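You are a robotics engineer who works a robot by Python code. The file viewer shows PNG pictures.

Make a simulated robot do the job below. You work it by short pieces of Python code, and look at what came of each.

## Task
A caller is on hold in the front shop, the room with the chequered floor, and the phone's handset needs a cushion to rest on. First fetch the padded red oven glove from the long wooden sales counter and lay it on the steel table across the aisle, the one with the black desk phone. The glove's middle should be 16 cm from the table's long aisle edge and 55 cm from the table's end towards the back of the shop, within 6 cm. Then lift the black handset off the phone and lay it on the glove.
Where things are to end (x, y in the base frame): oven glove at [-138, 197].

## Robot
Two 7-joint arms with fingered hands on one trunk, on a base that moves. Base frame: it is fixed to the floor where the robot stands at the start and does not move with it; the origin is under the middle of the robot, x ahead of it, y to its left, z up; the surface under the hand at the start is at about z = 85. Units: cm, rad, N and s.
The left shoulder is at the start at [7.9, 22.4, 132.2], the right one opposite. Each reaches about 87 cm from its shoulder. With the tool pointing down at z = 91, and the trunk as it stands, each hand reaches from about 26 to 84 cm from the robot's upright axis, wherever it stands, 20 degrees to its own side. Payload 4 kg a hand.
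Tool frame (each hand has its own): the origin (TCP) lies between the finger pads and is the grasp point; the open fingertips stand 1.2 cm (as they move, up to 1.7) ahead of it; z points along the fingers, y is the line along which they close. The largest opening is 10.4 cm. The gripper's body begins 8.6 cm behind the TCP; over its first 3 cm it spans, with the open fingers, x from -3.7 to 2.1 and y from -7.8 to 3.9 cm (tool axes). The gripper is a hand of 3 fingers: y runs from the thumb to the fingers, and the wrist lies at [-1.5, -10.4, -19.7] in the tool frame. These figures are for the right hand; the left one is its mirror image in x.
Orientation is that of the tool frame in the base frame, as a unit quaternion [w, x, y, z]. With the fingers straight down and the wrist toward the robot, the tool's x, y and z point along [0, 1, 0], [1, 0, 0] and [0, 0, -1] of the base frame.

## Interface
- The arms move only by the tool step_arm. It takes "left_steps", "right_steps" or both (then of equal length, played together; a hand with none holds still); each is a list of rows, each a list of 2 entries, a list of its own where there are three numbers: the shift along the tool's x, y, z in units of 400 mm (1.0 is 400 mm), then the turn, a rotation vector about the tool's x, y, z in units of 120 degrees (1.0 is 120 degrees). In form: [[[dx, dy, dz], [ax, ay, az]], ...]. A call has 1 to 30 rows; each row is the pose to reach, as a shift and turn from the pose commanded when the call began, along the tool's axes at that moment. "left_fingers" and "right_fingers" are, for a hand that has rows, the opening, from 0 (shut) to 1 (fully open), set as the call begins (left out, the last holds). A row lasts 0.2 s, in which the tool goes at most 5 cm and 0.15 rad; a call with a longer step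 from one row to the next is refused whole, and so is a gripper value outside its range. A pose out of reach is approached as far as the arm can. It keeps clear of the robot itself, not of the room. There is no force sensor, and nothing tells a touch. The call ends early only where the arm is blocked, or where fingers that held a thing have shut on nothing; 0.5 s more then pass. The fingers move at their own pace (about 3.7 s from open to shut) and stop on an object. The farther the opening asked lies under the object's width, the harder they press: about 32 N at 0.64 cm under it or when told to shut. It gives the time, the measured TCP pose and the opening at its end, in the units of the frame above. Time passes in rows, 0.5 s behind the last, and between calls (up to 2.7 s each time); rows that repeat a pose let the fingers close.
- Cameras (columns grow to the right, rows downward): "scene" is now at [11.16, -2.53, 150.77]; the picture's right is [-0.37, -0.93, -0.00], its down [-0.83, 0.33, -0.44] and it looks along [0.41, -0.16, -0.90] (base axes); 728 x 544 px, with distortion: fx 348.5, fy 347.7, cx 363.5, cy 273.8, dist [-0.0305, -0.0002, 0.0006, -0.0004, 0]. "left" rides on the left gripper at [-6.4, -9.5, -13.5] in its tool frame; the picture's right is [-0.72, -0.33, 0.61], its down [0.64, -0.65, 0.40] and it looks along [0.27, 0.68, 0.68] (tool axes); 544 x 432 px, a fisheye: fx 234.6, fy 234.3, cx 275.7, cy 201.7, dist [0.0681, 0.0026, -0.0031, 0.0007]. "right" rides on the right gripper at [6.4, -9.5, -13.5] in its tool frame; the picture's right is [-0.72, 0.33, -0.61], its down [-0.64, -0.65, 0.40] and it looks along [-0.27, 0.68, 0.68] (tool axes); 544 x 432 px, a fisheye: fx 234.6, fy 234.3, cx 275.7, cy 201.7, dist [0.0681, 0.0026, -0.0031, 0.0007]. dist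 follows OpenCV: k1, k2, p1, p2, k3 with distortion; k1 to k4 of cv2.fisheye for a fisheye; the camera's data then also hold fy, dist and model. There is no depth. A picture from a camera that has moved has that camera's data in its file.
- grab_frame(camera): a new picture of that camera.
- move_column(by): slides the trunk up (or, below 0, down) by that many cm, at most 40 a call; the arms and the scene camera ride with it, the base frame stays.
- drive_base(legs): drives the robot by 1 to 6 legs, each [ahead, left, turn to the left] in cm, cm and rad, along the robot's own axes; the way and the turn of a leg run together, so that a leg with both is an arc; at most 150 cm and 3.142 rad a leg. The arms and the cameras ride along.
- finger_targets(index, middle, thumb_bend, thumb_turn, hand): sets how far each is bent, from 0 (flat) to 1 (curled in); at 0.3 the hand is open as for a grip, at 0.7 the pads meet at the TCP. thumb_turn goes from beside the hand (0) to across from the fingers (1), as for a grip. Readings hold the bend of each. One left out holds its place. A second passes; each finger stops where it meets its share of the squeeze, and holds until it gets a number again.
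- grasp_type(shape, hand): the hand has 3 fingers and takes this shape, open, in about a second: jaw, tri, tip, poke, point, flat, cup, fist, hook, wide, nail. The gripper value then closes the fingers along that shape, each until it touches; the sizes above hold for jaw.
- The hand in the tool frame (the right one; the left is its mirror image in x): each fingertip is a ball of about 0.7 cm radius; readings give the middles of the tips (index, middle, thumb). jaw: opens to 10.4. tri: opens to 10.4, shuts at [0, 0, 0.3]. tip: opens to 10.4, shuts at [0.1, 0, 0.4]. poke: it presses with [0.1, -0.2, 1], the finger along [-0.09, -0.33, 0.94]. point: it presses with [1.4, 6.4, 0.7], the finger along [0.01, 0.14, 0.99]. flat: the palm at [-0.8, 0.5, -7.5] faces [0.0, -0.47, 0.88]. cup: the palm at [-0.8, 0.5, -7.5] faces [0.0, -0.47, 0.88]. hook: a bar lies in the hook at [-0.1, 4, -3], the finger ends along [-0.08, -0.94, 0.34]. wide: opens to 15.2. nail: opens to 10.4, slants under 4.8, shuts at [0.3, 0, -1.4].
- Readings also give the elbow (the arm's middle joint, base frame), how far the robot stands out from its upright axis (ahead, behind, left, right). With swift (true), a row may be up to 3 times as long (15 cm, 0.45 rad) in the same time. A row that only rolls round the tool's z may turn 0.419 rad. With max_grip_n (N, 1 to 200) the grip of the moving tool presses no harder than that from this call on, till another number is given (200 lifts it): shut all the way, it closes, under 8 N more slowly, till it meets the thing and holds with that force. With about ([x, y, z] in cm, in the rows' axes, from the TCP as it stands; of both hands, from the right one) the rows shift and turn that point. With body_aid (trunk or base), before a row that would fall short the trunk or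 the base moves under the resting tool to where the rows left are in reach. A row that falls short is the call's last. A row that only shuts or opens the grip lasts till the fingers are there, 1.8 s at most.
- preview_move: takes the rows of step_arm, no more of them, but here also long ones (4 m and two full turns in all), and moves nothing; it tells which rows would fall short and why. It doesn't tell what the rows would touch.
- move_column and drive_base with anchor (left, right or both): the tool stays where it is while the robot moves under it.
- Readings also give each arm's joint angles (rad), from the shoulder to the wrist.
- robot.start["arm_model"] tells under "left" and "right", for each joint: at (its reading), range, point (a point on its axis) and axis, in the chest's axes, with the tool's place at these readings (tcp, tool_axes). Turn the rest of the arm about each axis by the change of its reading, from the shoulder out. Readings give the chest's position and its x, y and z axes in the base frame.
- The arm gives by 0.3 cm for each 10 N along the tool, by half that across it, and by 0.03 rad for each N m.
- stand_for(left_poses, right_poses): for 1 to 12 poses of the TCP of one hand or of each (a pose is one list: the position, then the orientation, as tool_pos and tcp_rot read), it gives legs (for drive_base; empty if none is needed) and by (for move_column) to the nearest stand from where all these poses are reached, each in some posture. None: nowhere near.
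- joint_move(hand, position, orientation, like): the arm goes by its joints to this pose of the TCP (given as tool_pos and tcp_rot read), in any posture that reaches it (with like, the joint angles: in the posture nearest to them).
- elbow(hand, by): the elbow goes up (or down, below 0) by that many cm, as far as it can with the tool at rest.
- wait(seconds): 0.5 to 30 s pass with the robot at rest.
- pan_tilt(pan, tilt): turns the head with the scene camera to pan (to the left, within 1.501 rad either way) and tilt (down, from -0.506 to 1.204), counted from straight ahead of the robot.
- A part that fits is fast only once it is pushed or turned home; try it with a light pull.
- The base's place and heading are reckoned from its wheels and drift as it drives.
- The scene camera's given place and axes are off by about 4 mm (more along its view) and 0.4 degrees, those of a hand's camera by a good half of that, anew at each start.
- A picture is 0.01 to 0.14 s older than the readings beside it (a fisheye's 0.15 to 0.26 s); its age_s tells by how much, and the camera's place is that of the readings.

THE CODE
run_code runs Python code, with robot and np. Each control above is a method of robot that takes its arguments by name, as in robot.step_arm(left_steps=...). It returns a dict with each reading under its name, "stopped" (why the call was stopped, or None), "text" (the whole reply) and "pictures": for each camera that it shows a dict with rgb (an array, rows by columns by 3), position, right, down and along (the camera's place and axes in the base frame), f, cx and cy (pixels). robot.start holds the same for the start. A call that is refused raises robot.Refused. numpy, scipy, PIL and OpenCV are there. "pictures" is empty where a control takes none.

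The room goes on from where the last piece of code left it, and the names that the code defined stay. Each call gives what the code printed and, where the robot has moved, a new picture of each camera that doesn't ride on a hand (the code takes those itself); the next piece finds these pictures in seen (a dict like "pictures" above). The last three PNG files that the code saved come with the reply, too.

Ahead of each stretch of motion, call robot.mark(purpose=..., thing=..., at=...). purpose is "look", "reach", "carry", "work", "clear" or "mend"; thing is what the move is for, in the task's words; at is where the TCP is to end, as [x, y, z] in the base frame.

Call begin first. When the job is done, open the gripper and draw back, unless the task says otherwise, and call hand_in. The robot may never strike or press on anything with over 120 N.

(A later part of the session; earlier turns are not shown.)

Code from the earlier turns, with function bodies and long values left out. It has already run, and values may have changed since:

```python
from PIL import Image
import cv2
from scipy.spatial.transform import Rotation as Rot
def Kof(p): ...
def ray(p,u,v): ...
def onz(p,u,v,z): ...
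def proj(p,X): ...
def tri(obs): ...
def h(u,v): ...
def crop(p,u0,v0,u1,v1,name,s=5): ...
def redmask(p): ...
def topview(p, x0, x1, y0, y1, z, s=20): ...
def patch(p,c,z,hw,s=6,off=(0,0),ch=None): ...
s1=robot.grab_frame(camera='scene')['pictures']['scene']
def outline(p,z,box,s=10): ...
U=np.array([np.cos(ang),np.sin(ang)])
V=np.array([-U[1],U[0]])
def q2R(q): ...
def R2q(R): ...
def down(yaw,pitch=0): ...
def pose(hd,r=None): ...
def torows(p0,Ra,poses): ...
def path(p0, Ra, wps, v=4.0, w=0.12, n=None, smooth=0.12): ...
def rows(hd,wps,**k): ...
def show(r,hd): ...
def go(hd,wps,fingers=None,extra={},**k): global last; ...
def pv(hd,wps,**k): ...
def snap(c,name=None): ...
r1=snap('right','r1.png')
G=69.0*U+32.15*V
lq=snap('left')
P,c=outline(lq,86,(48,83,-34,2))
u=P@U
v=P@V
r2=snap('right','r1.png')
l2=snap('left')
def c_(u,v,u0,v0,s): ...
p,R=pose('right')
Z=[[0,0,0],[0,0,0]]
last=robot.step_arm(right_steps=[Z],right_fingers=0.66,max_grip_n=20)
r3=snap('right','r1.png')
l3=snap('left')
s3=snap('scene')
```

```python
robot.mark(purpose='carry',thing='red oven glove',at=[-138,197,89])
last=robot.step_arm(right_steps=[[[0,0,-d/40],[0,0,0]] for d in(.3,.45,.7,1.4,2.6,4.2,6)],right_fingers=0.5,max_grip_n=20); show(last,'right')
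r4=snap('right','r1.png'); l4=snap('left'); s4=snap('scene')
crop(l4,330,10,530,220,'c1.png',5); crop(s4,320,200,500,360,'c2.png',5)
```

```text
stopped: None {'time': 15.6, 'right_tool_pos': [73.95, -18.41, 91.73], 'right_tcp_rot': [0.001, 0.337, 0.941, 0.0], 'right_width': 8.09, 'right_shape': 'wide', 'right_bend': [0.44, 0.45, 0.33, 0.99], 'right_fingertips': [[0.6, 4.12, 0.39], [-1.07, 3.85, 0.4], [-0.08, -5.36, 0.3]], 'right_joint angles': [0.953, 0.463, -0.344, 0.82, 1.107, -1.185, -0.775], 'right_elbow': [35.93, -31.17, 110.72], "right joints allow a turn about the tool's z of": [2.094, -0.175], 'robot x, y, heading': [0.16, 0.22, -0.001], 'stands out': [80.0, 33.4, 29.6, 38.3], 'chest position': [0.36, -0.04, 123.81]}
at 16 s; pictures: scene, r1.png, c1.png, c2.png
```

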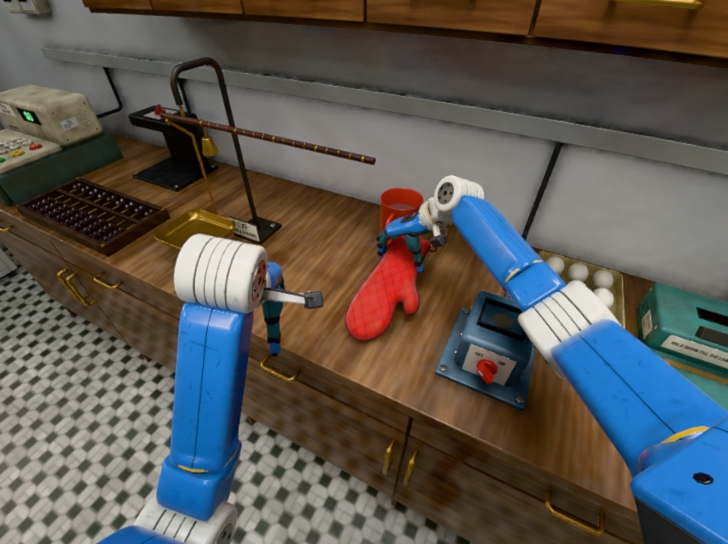

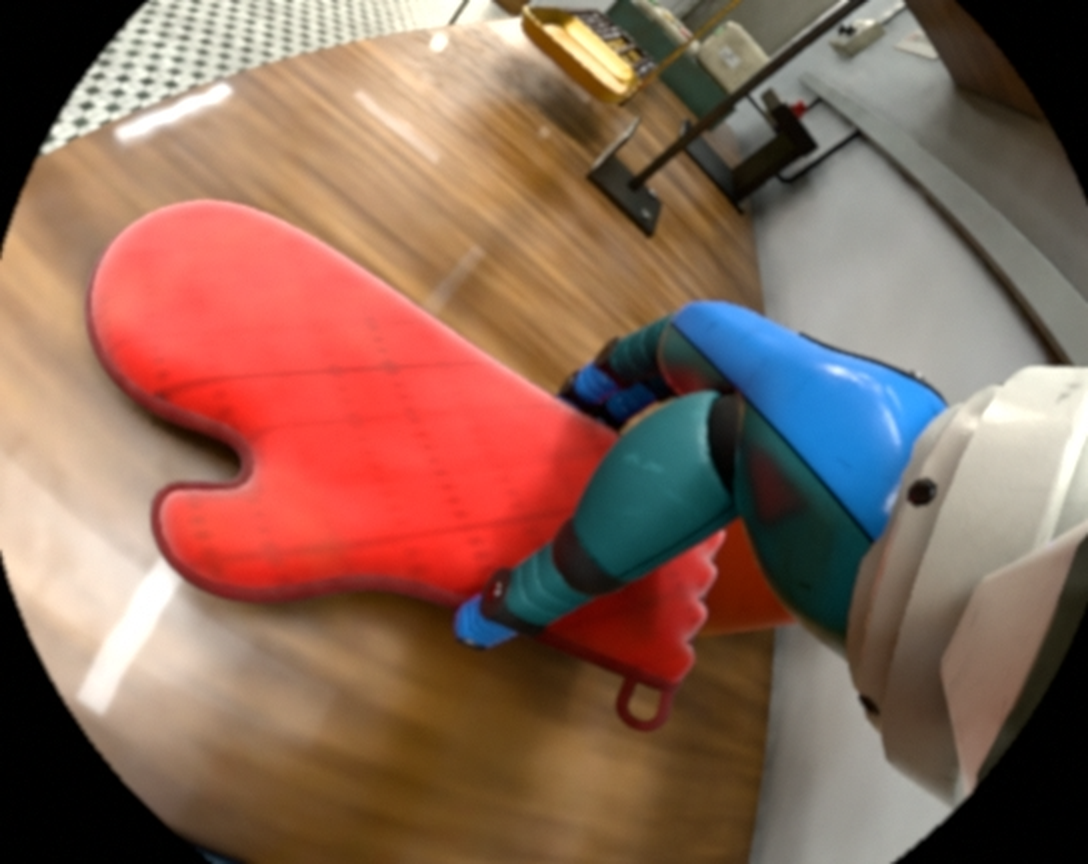

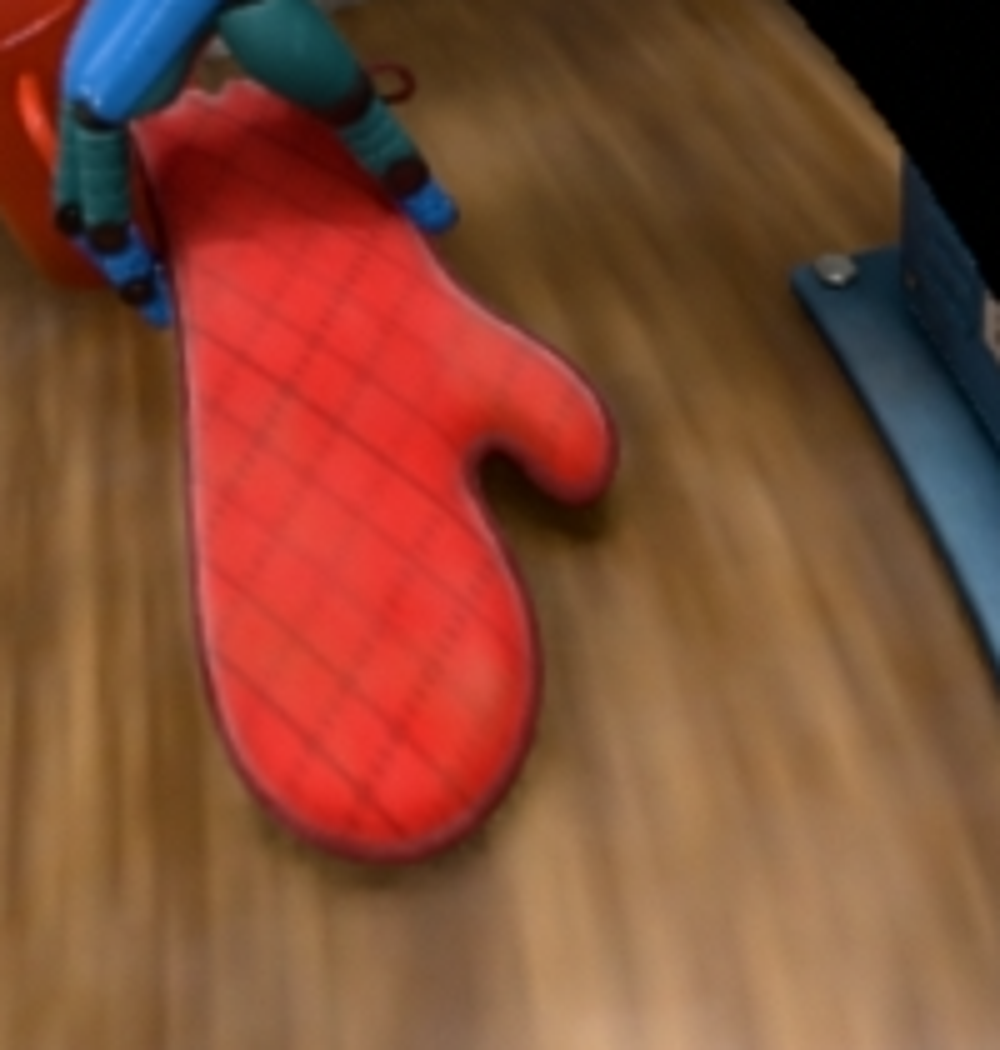

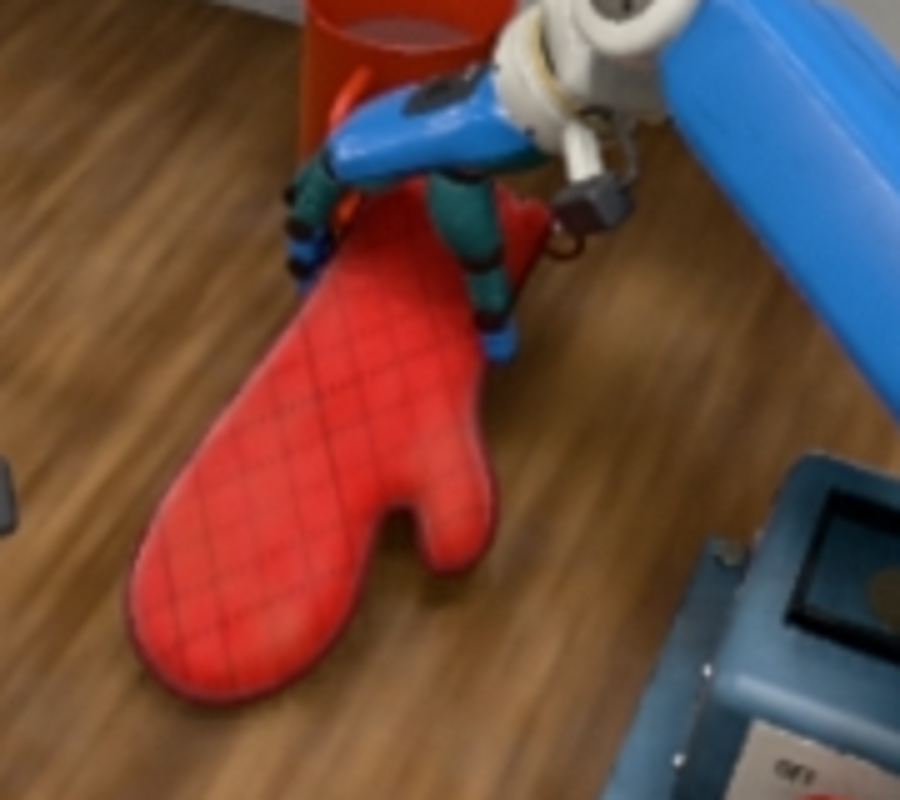

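```python
rr=robot.grab_frame(camera='right'); print(rr['text']); r4=rr['pictures']['right']; l4b=snap('left'); s4b=snap('scene')
Image.fromarray(r4['rgb']).resize((1088,864),Image.LANCZOS).save('r1.png')
for n,a,b,c in [('crotch',(490,443),(398,503),(243,462)),('mark',(497,545),None,(160,398)),('thumbtip',(585,498),(445,570),(158,505)),('loop',(390,84),(562,240),(643,704)),('tip',(390,858),(185,690),(105,250))]:
    o=[(l4,*c_(*a,330,10,5)),(r4,*h(*c))]+([(s4,*c_(*b,320,200,5))] if b else [])
    X,e=tri(o); print(n,X,X[:2]@U,X[:2]@V,e)
```

```text
taken
crotch [ 63.84 -16.71  88.8 ] 60.12735817692317 27.189876159304465 [0.38, 0.37, 0.12]
mark [ 61.05 -14.16  88.19] 56.355640799922476 27.411844134092973 [0.08, 0.08]
thumbtip [ 61.07 -17.94  87.2 ] 58.74520828125805 24.490445215142582 [0.27, 0.38, 0.45]
loop [ 76.21 -27.3   92.34] 76.40947235688799 26.742745517957943 [0.31, 0.29, 0.29]
tip [57.23 -6.11 85.83] 48.31715262165015 31.26593174173604 [0.47, 0.23, 0.39]
at 16 s; pictures: r1.png
```

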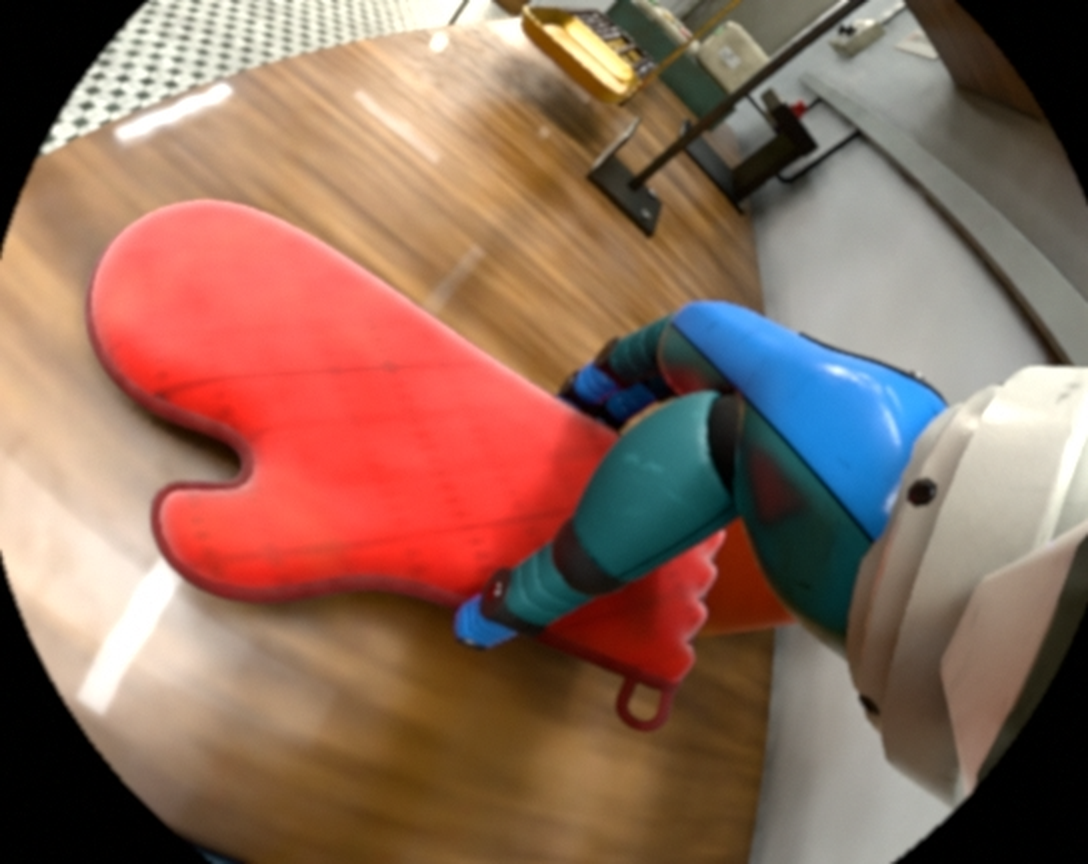

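```python
def samp(p,X,sh,s=6):
    uv=proj(p,X).reshape(sh+(2,)).astype(np.float32)
    a=p['rgb'].astype(np.float32).sum(2); im=cv2.remap(a,uv[...,0],uv[...,1],cv2.INTER_LINEAR)
    im=cv2.GaussianBlur(im,(0,0),1)-cv2.GaussianBlur(im,(0,0),3); im-=im.mean(); return im/np.linalg.norm(im)
def zat(a,b,u0,v0,zs,sl,hu=2,hv=1.2):
    uu,vv=np.meshgrid(np.arange(-hu,hu,1/6),np.arange(-hv,hv,1/6),indexing='ij'); sc=[]
    for z in zs:
        X=np.hstack([np.outer(uu.ravel()+u0,U)+np.outer(vv.ravel()+v0,V),(z+sl*uu.ravel())[:,None]])
        sc.append((samp(a,X,uu.shape)*samp(b,X,uu.shape)).sum())
    return round(float(zs[np.argmax(sc)]),1),round(float(max(sc)),2)
for u0 in (57,60,63,66):
    print(u0,[zat(l3,r3,u0,v0,np.arange(86.5,89.5,.1),0) for v0 in(29.5,31.5,33.5)],[zat(l4,r4,u0,v0,np.arange(-1.5,1.5,.1)+93.3+.26*(u0-69),.26) for v0 in(29.5,31.5,33.5)])
```

```text
57 [(87.9, 0.49), (87.9, 0.57), (87.8, 0.52)] [(89.3, 0.66), (89.8, 0.46), (88.7, 0.2)]
60 [(88.0, 0.53), (87.9, 0.76), (87.9, 0.67)] [(90.3, 0.49), (90.6, 0.58), (91.0, 0.35)]
63 [(88.1, 0.77), (88.0, 0.78), (88.0, 0.8)] [(91.2, 0.43), (91.4, 0.45), (91.7, 0.64)]
66 [(88.2, 0.9), (88.1, 0.81), (88.5, 0.69)] [(92.3, 0.48), (92.7, 0.45), (93.9, 0.56)]
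at 16 s; pictures: none, as the robot has not moved
```

```python
G2=67*U+31*V
go('right',[([*G2,98.5],down(50.5))],fingers=0.42,v=1.6)
r5=snap('right','r1.png'); l5=snap('left','l1.png'); s5=snap('scene')
crop(s5,320,170,520,360,'c2.png',5)
```

```text
stopped: None {'time': 17.2, 'right_tool_pos': [71.48, -18.22, 98.52], 'right_tcp_rot': [0.0, 0.337, 0.941, -0.001], 'right_width': 7.08, 'right_shape': 'wide', 'right_bend': [0.47, 0.51, 0.36, 0.99], 'right_fingertips': [[0.64, 3.8, 0.36], [-1.09, 3.26, 0.35], [-0.17, -4.64, 0.37]], 'right_joint angles': [0.92, 0.548, -0.323, 1.108, 1.1, -1.337, -0.585], 'right_elbow': [34.97, -33.74, 110.85], "right joints allow a turn about the tool's z of": [2.443, -0.524], 'robot x, y, heading': [0.16, 0.22, -0.001], 'stands out': [77.2, 33.4, 29.6, 41.5], 'chest position': [0.36, -0.06, 123.81]}
at 17 s; pictures: scene, r1.png, l1.png, c2.png
```

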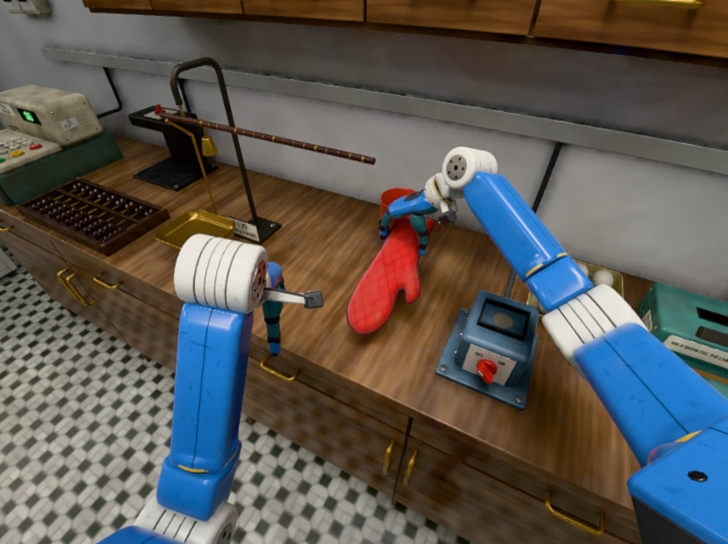

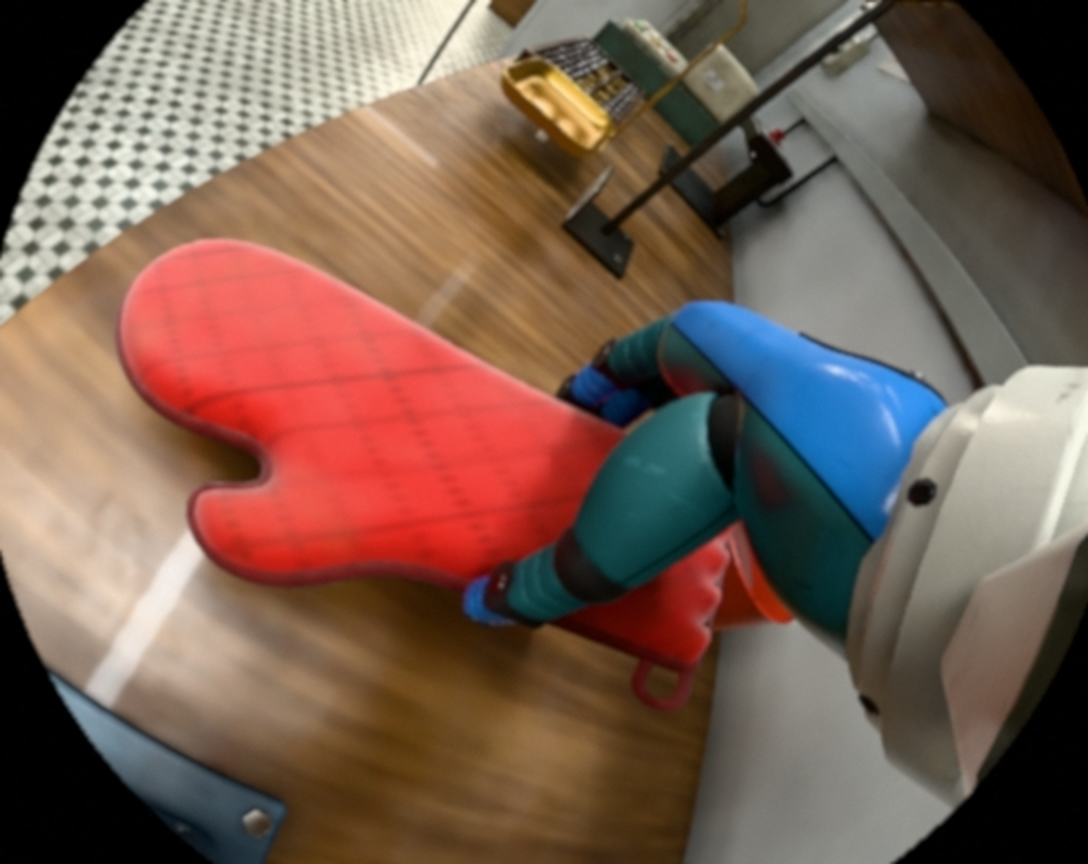

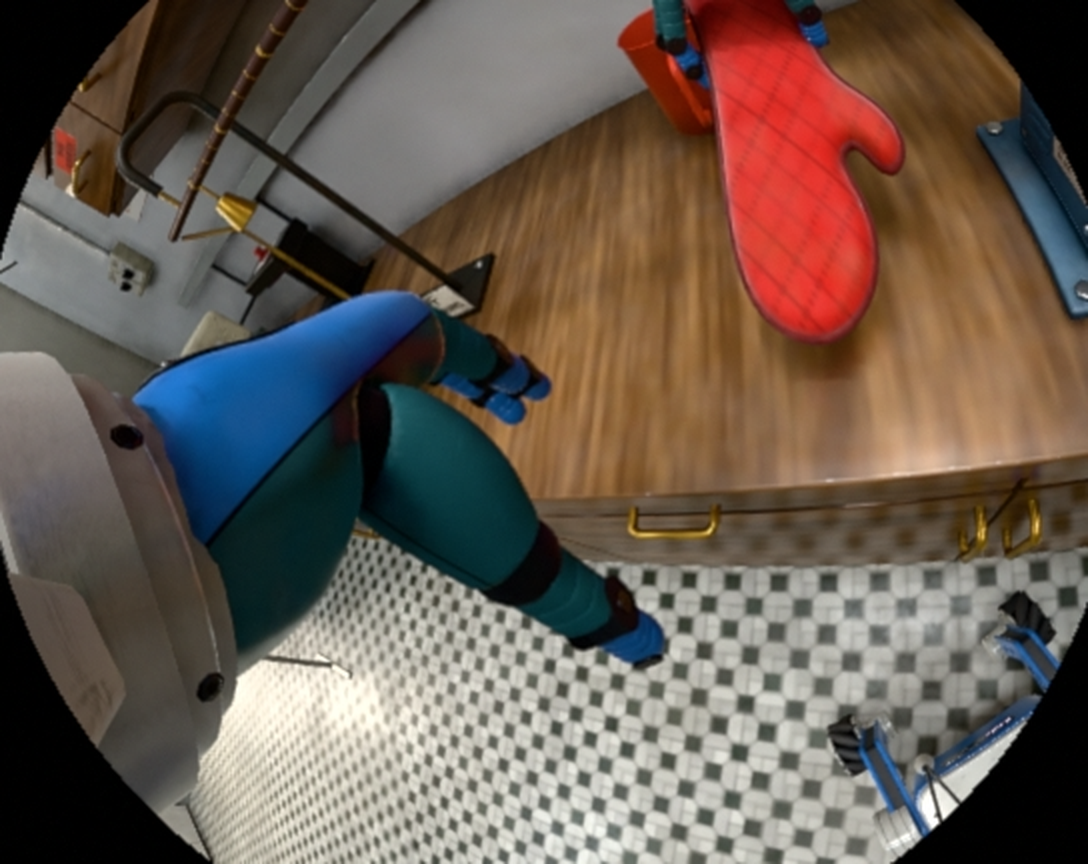

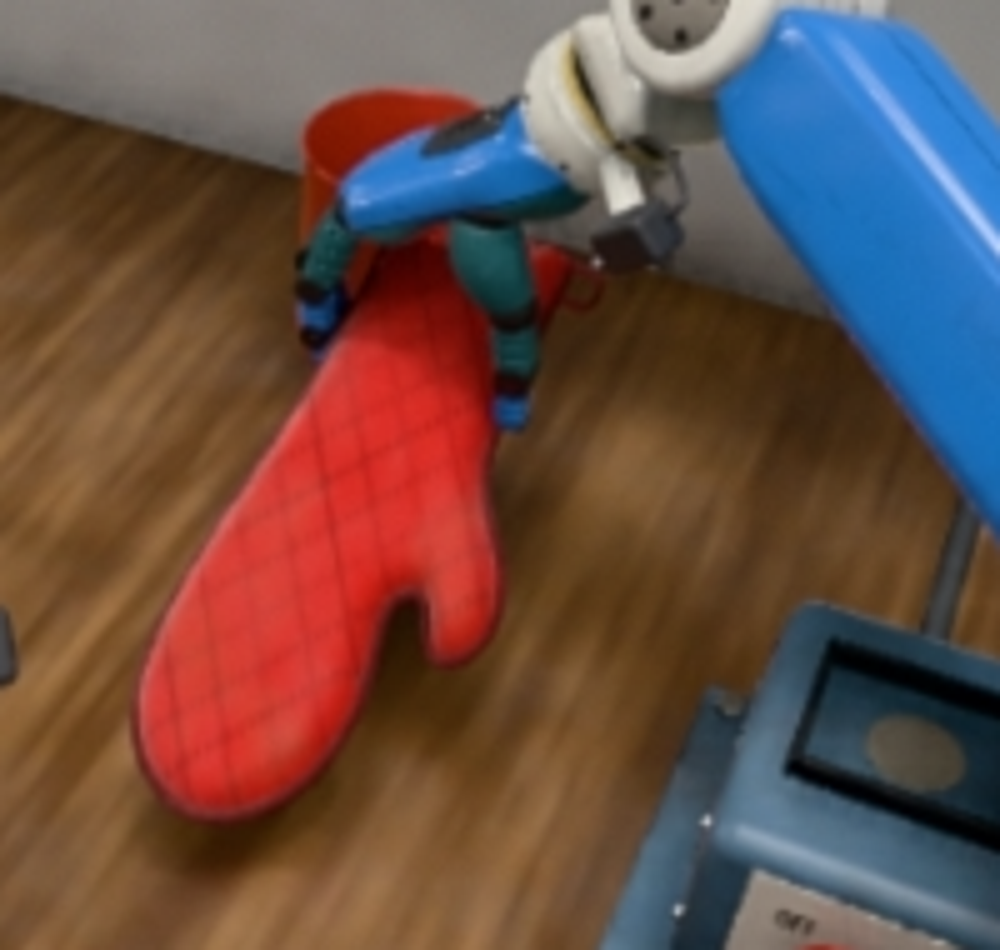

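```python
def gl(p):
    m=redmask(p); m[:,270:]=0; m=cv2.morphologyEx(m,cv2.MORPH_OPEN,np.ones((5,5))); ys,xs=np.nonzero(m); return len(xs),xs.mean().round(1),ys.mean().round(1),xs.min(),ys.min()
r5b=snap('right'); print(gl(r4),gl(r5),gl(r5b))
go('right',[([66,-19.5,103],down(50.5)),([58,-22,106],down(47))],v=3)
r6=snap('right','r1.png'); print(gl(r6))
```

```text
(25943, np.float64(165.7), np.float64(219.2), np.int64(48), np.int64(124)) (21998, np.float64(171.4), np.float64(216.0), np.int64(65), np.int64(135)) (21125, np.float64(173.4), np.float64(220.1), np.int64(65), np.int64(143))
stopped: None {'time': 19.1, 'right_tool_pos': [58.04, -21.99, 106.08], 'right_tcp_rot': [-0.001, 0.368, 0.93, 0.002], 'right_width': 6.66, 'right_shape': 'wide', 'right_bend': [0.48, 0.53, 0.41, 1.0], 'right_fingertips': [[0.58, 3.61, 0.43], [-1.16, 2.9, 0.32], [-0.1, -4.47, 0.43]], 'right_joint angles': [0.639, 0.806, -0.164, 1.812, 1.206, -1.545, -0.202], 'right_elbow': [27.39, -43.05, 109.05], "right joints allow a turn about the tool's z of": [2.967, -2.793], 'robot x, y, heading': [0.16, 0.22, -0.001], 'stands out': [64.0, 33.4, 29.6, 51.1], 'chest position': [0.3, -0.12, 123.9]}
(19520, np.float64(173.8), np.float64(228.8), np.int64(65), np.int64(149))
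at 19 s; pictures: scene, r1.png
```

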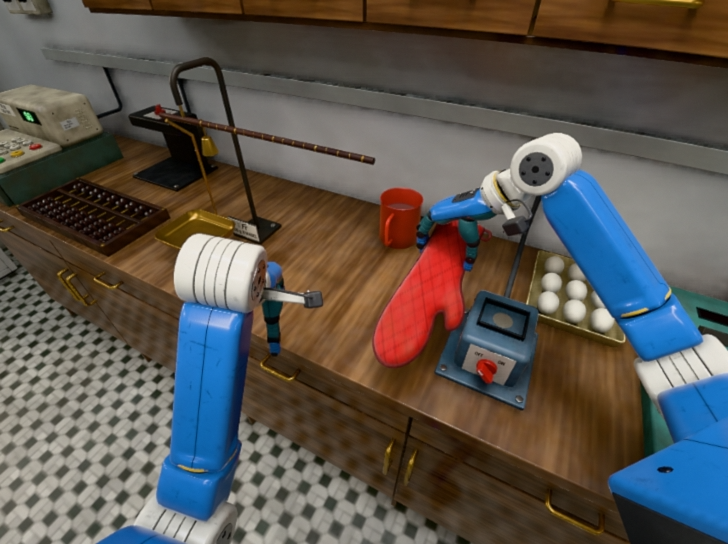

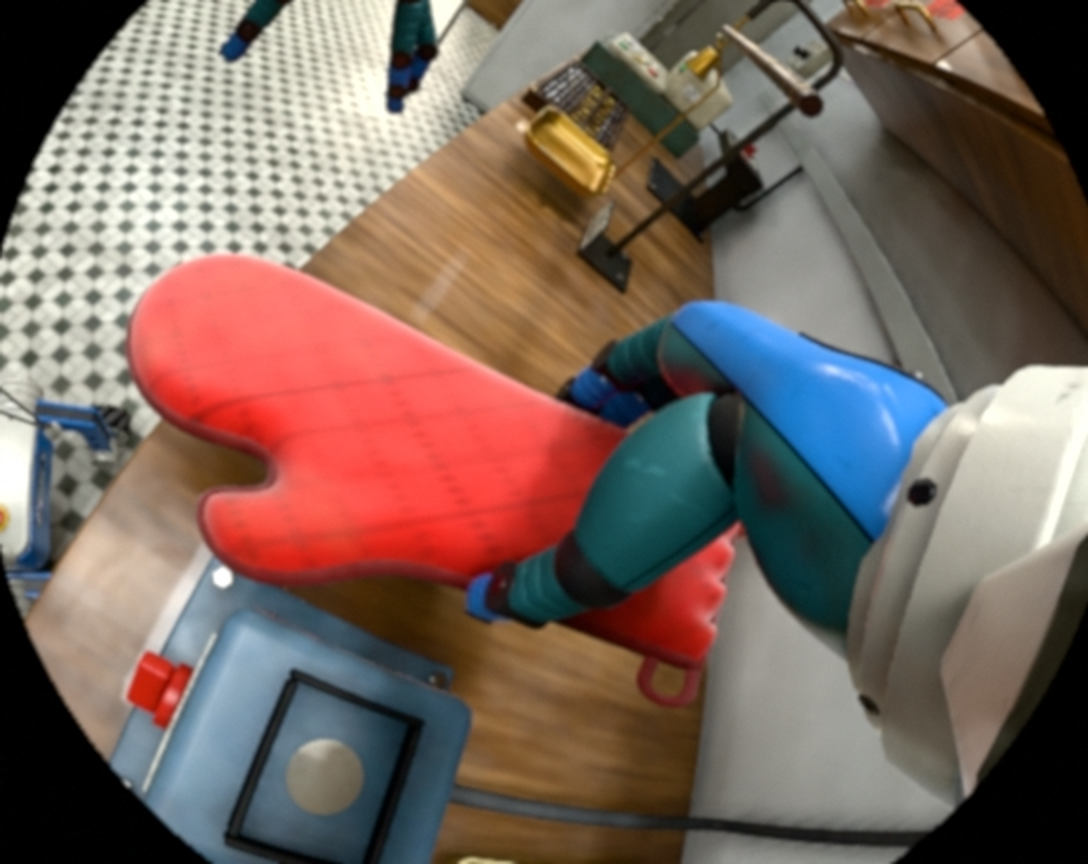

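```python
r6b=snap('right'); l6=snap('left','l1.png')
a=r6['rgb'].astype(int);b=r6b['rgb'].astype(int)
Image.fromarray(np.hstack([r6b['rgb'],np.clip(abs(a-b)*4,0,255).astype(np.uint8)])).save('d.png'); print(gl(r6),gl(r6b))
def legs_to(cur,pts):
    out=[];x,y,th=cur
    for X,Y,TH in pts:
        d=Rot.from_euler('z',-th).apply([X-x,Y-y,0])[:2]; t=TH-th
        M=np.eye(2) if abs(t)<1e-4 else np.array([[np.sin(t),-(1-np.cos(t))],[1-np.cos(t),np.sin(t)]])/t
        a,l=np.linalg.solve(M,d); out.append([float(a),float(l),float(t)]); x,y,th=X,Y,TH
    return out
H=np.radians(144.5); Nn=np.array([np.cos(H),np.sin(H)]); Tt=np.array([np.sin(H),-np.cos(H)])
mid=110*Nn+55*Tt
L=legs_to(last['robot x, y, heading'],[(-24,32,.3),(*mid,H)]); print(mid,L)
```

```text
(19520, np.float64(173.8), np.float64(228.8), np.int64(65), np.int64(149)) (18515, np.float64(175.1), np.float64(232.4), np.int64(65), np.int64(151))
[-57.61 108.65] [[-19.229590121161433, 35.15656324379248, 0.301], [87.19035267472323, 56.26353056102706, 2.222000769131806]]
at 19 s; pictures: l1.png, d.png
```

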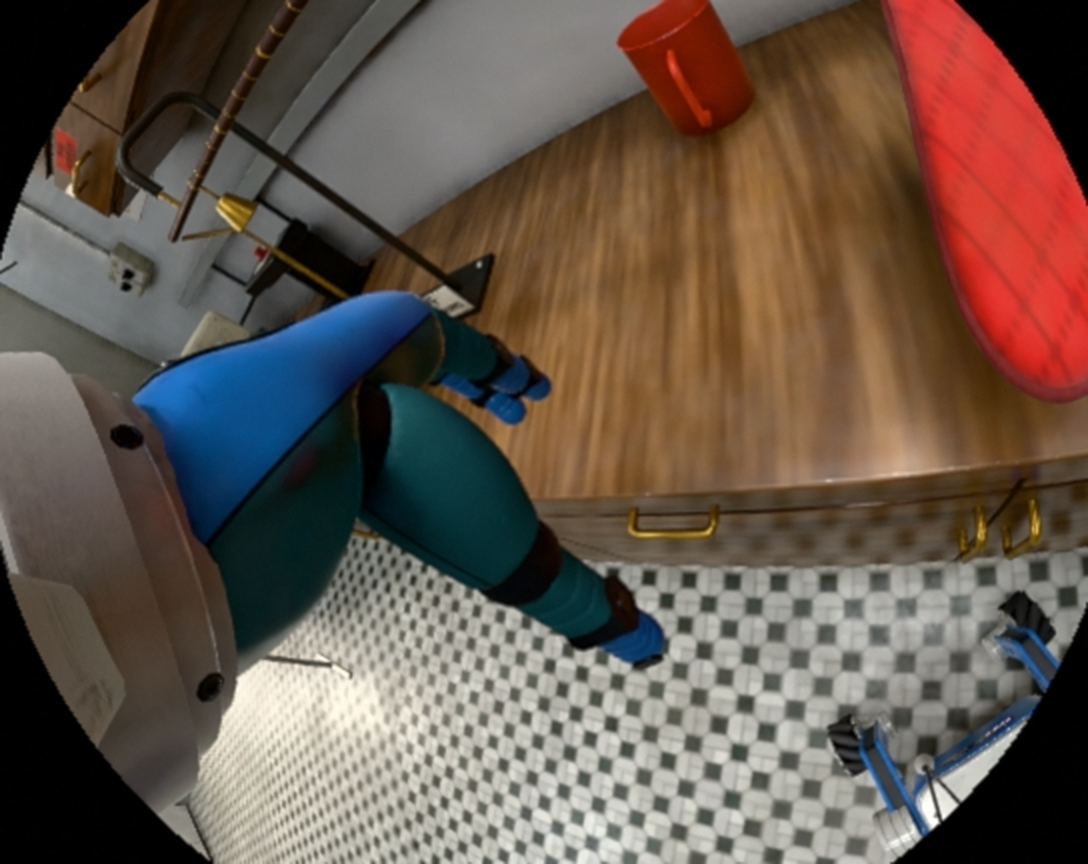

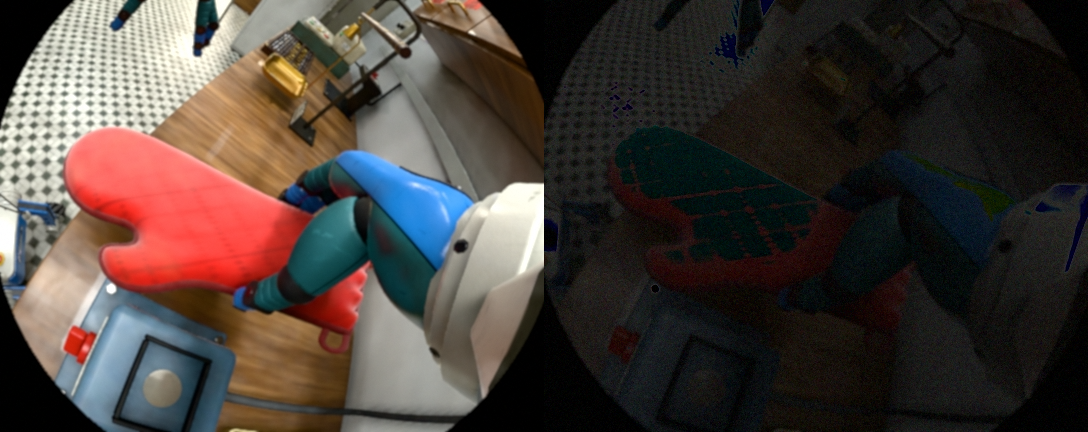

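```python
robot.mark(purpose='carry',thing='red oven glove',at=[-138,197,89])
last=robot.drive_base(legs=L); show(last,'right')
r7=snap('right','r1.png'); l7=snap('left','l1.png'); s7=snap('scene','s2.png')
```

```text
stopped: None {'time': 27.4, 'right_tool_pos': [-82.97, 166.56, 105.98], 'right_tcp_rot': [0.002, 0.738, -0.675, -0.001], 'right_width': 6.63, 'right_shape': 'wide', 'right_bend': [0.48, 0.5, 0.41, 0.99], 'right_fingertips': [[0.58, 3.61, 0.43], [-1.09, 3.28, 0.39], [-0.08, -4.76, 0.33]], 'right_joint angles': [0.635, 0.808, -0.162, 1.815, 1.206, -1.543, -0.204], 'right_elbow': [-45.95, 162.07, 108.71], 'robot x, y, heading': [-53.94, 111.81, 2.418], 'stands out': [63.9, 33.8, 30.8, 51.1], 'chest position': [-54.43, 112.01, 123.85]}
at 27 s; pictures: scene, r1.png, l1.png, s2.png
```

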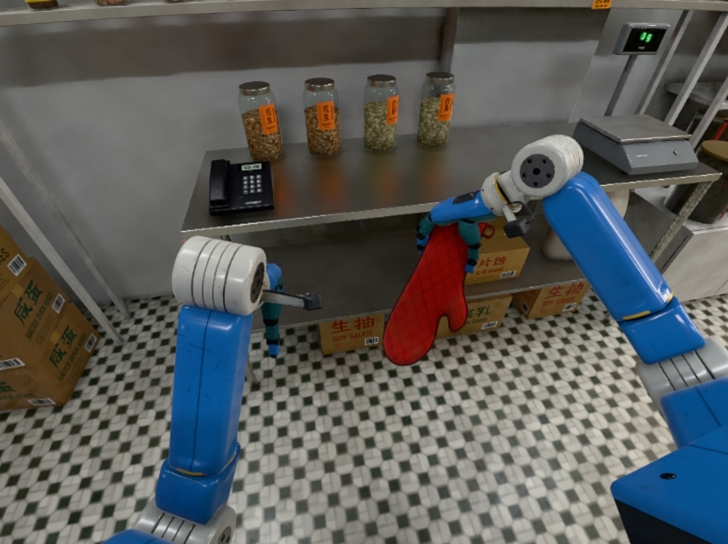

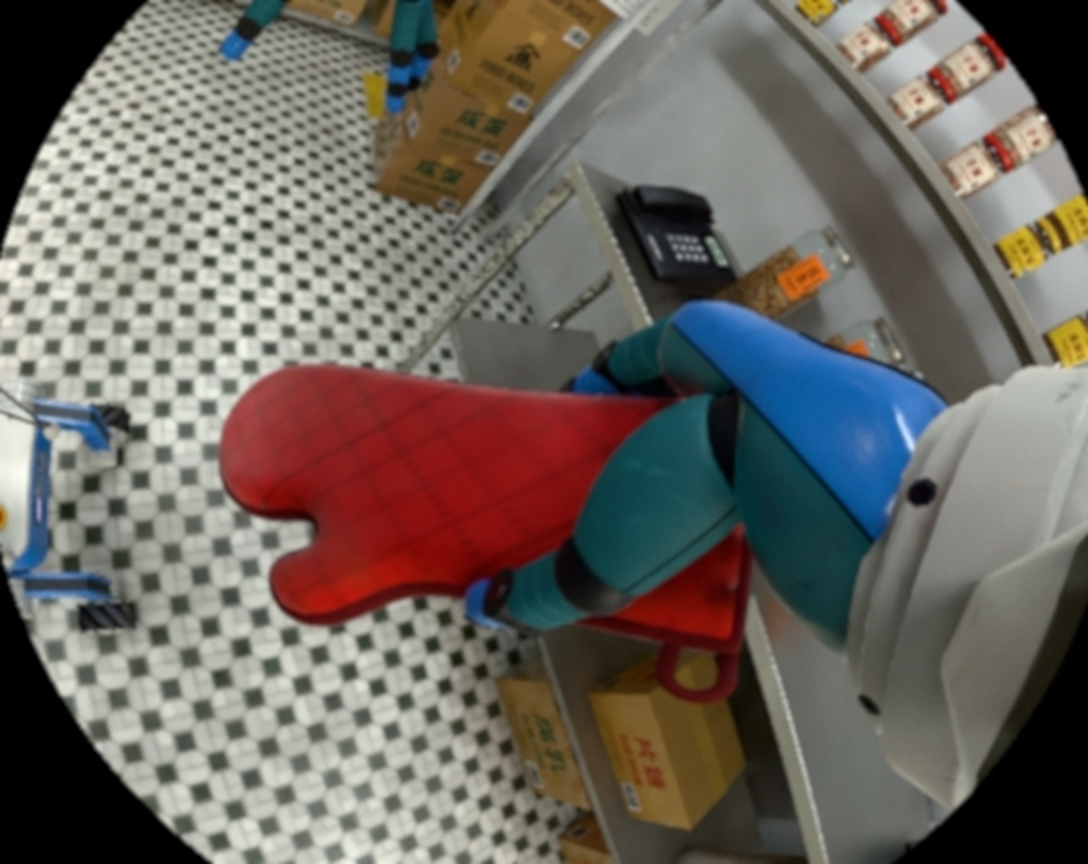

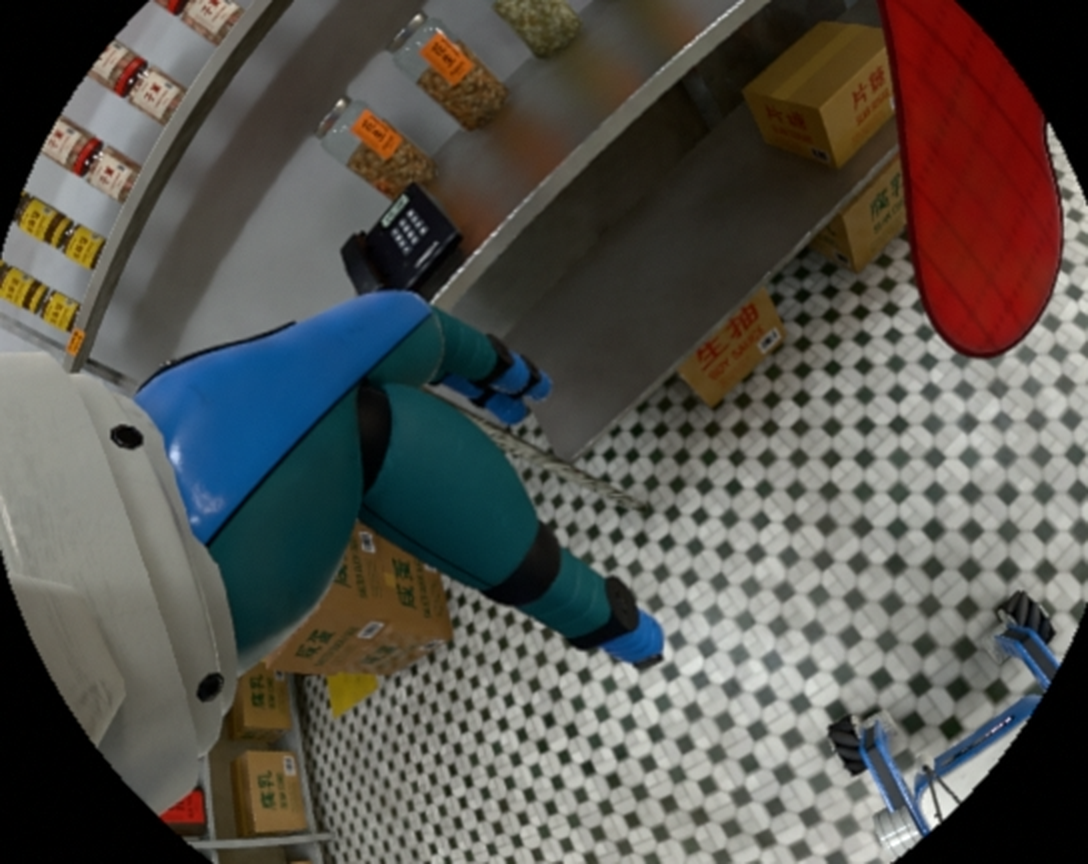

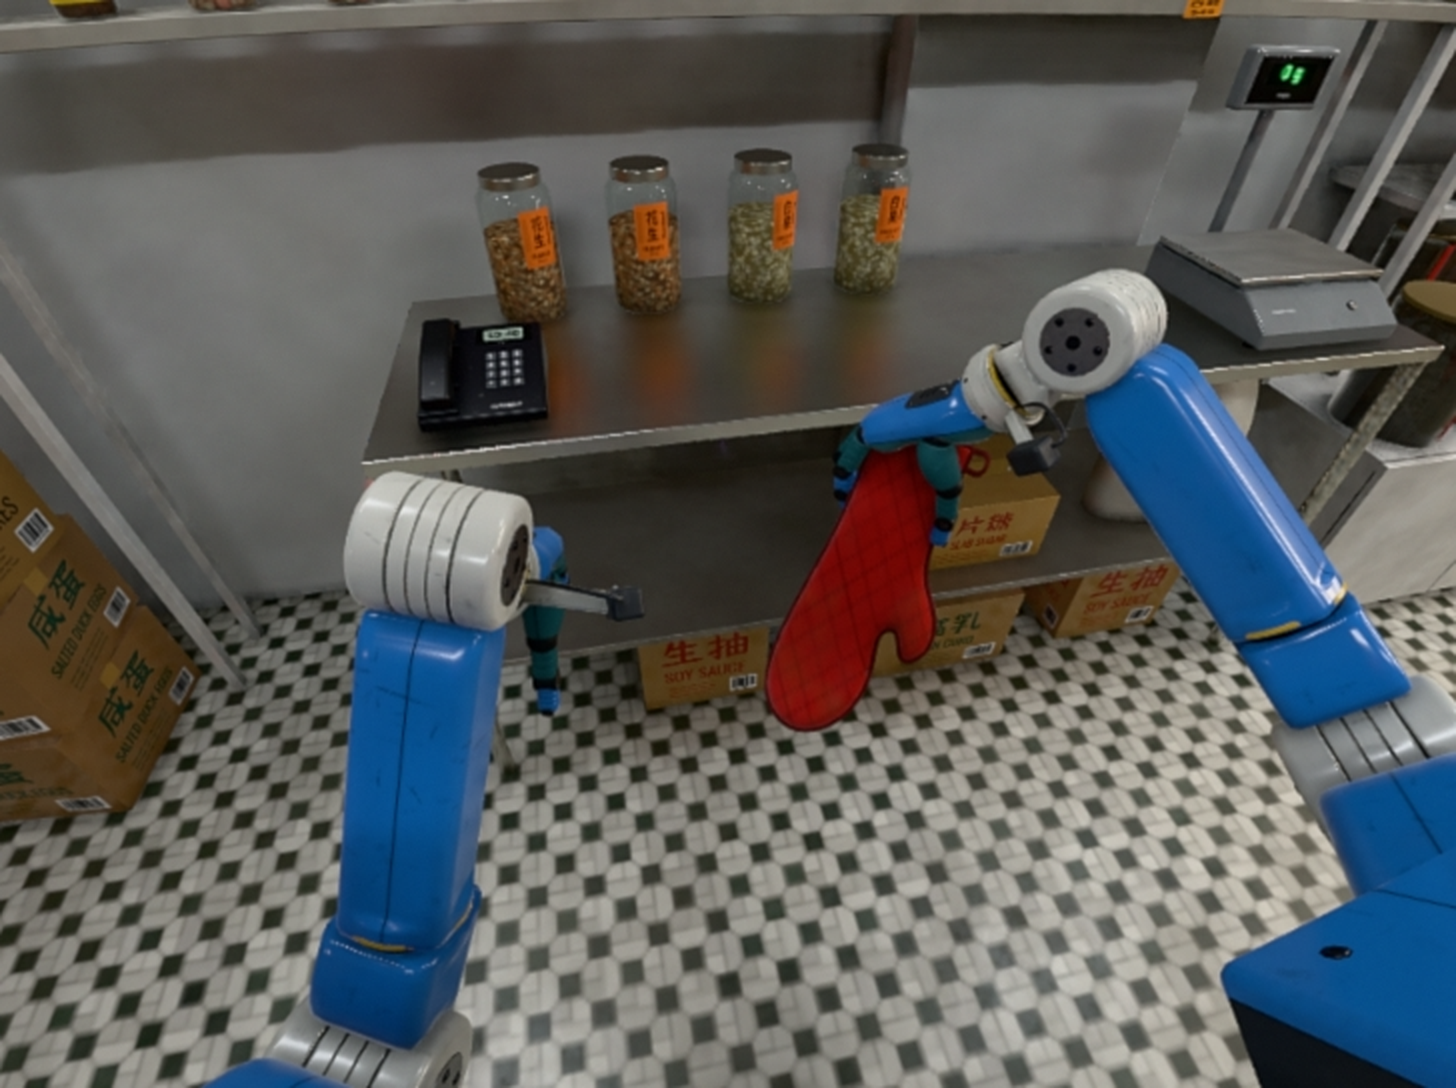

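```python
p,R=pose('right')
def NT(X): return np.array([X[:2]@Nn,X[:2]@Tt,X[2]])
for n,o in [('crotch',[(s7,888,632),(r7,312,525)]),('thumbtip',[(s7,910,660),(r7,272,585)]),('tip',[(s7,795,725),(r7,222,440),(l7,985,357)]),('loop',[(s7,975,461),(r7,697,672)])]:
    X,e=tri([(q,*h(u,v)) for q,u,v in o]); print(n,X,R.inv().apply(X-p),e)
for n,o in [('corner',[(s7,362,463),(r7,577,163)]),('phoneFR',[(s7,548,413),(r7,659,279),(l7,461,237)]),('disp',[(s7,503,334),(r7,715,250),(l7,394,211)]),('lab1',[(s7,537,238),(r7,802,277),(l7,377,134)]),('lab2',[(s7,652,231),(l7,446,58),(s1,83,471)]),('tag',[(s7,1203,5),(s1,379,199)]),('cornerR',[(s7,1443,346),(s1,553,437)])]:
    X,e=tri([(q,*h(u,v)) for q,u,v in o]); print(n,X,NT(X),e)
for z in (86,88,90):
    print(z,[NT(onz(s7,*h(*q),z))[:2] for q in[(362,463),(850,408),(1443,346),(412,303),(650,313)]])
print('leg',NT(onz(s7,*h(508,768),0)),NT(onz(l7,*h(648,507),0)),NT(onz(s1,*h(72,918),0)),'target',NT(np.array([-138,197,0])))
def gam(p,g=.55):
    q=dict(p); q['rgb']=(255*(p['rgb']/255.)**g).astype(np.uint8); return q
crop(gam(s7),170,135,300,245,'c1.png',8); crop(gam(r7),275,70,385,160,'c2.png',9); crop(gam(l7),155,80,255,165,'c3.png',9)
```

```text
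crotch [-78.58 161.3   98.22] [ 5.62 -3.94  7.75] [0.45, 0.45]
thumbtip [-76.   161.8   95.61] [ 5.35 -6.56 10.35] [0.28, 0.28]
tip [-82.16 153.63  88.11] [12.93  0.27 17.88] [0.32, 0.4, 0.42]
loop [-77.56 169.82 112.26] [-2.76 -5.66 -6.31] [0.06, 0.06]
corner [-154.83  149.99   87.26] [213.15  32.2   87.26] [0.1, 0.1]
phoneFR [-142.53  173.45   89.11] [216.76  58.44  89.11] [0.56, 0.23, 0.63]
disp [-157.16  177.98   95.48] [231.3   53.63  95.48] [0.38, 0.32, 0.64]
lab1 [-167.34  194.81  103.63] [249.37  61.42 103.63] [0.36, 0.37, 0.67]
lab2 [-165.4   217.36  100.98] [260.87  80.91 100.98] [3.04, 2.46, 4.31]
tag [-61.21 162.58 155.53] [144.24  96.82 155.53] [16.05, 16.05]
cornerR [-40.48 270.21  95.29] [189.87 196.48  95.29] [1.18, 1.18]
86 [array([214.92,  31.57]), array([210.61, 105.48]), array([204.07, 225.41]), array([271.1,  34.7]), array([253.35,  80.73])]
88 [array([211.81,  32.6 ]), array([207.65, 104.02]), array([201.32, 219.92]), array([266.1 ,  35.62]), array([248.95,  80.11])]
90 [array([208.7 ,  33.63]), array([204.68, 102.57]), array([198.58, 214.43]), array([261.1 ,  36.55]), array([244.54,  79.48])]
leg [214.04  34.08   0.  ] [213.89  34.91  -0.  ] [211.34  27.75   0.  ] target [226.75  80.24   0.  ]
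at 27 s; pictures: c1.png, c2.png, c3.png
```

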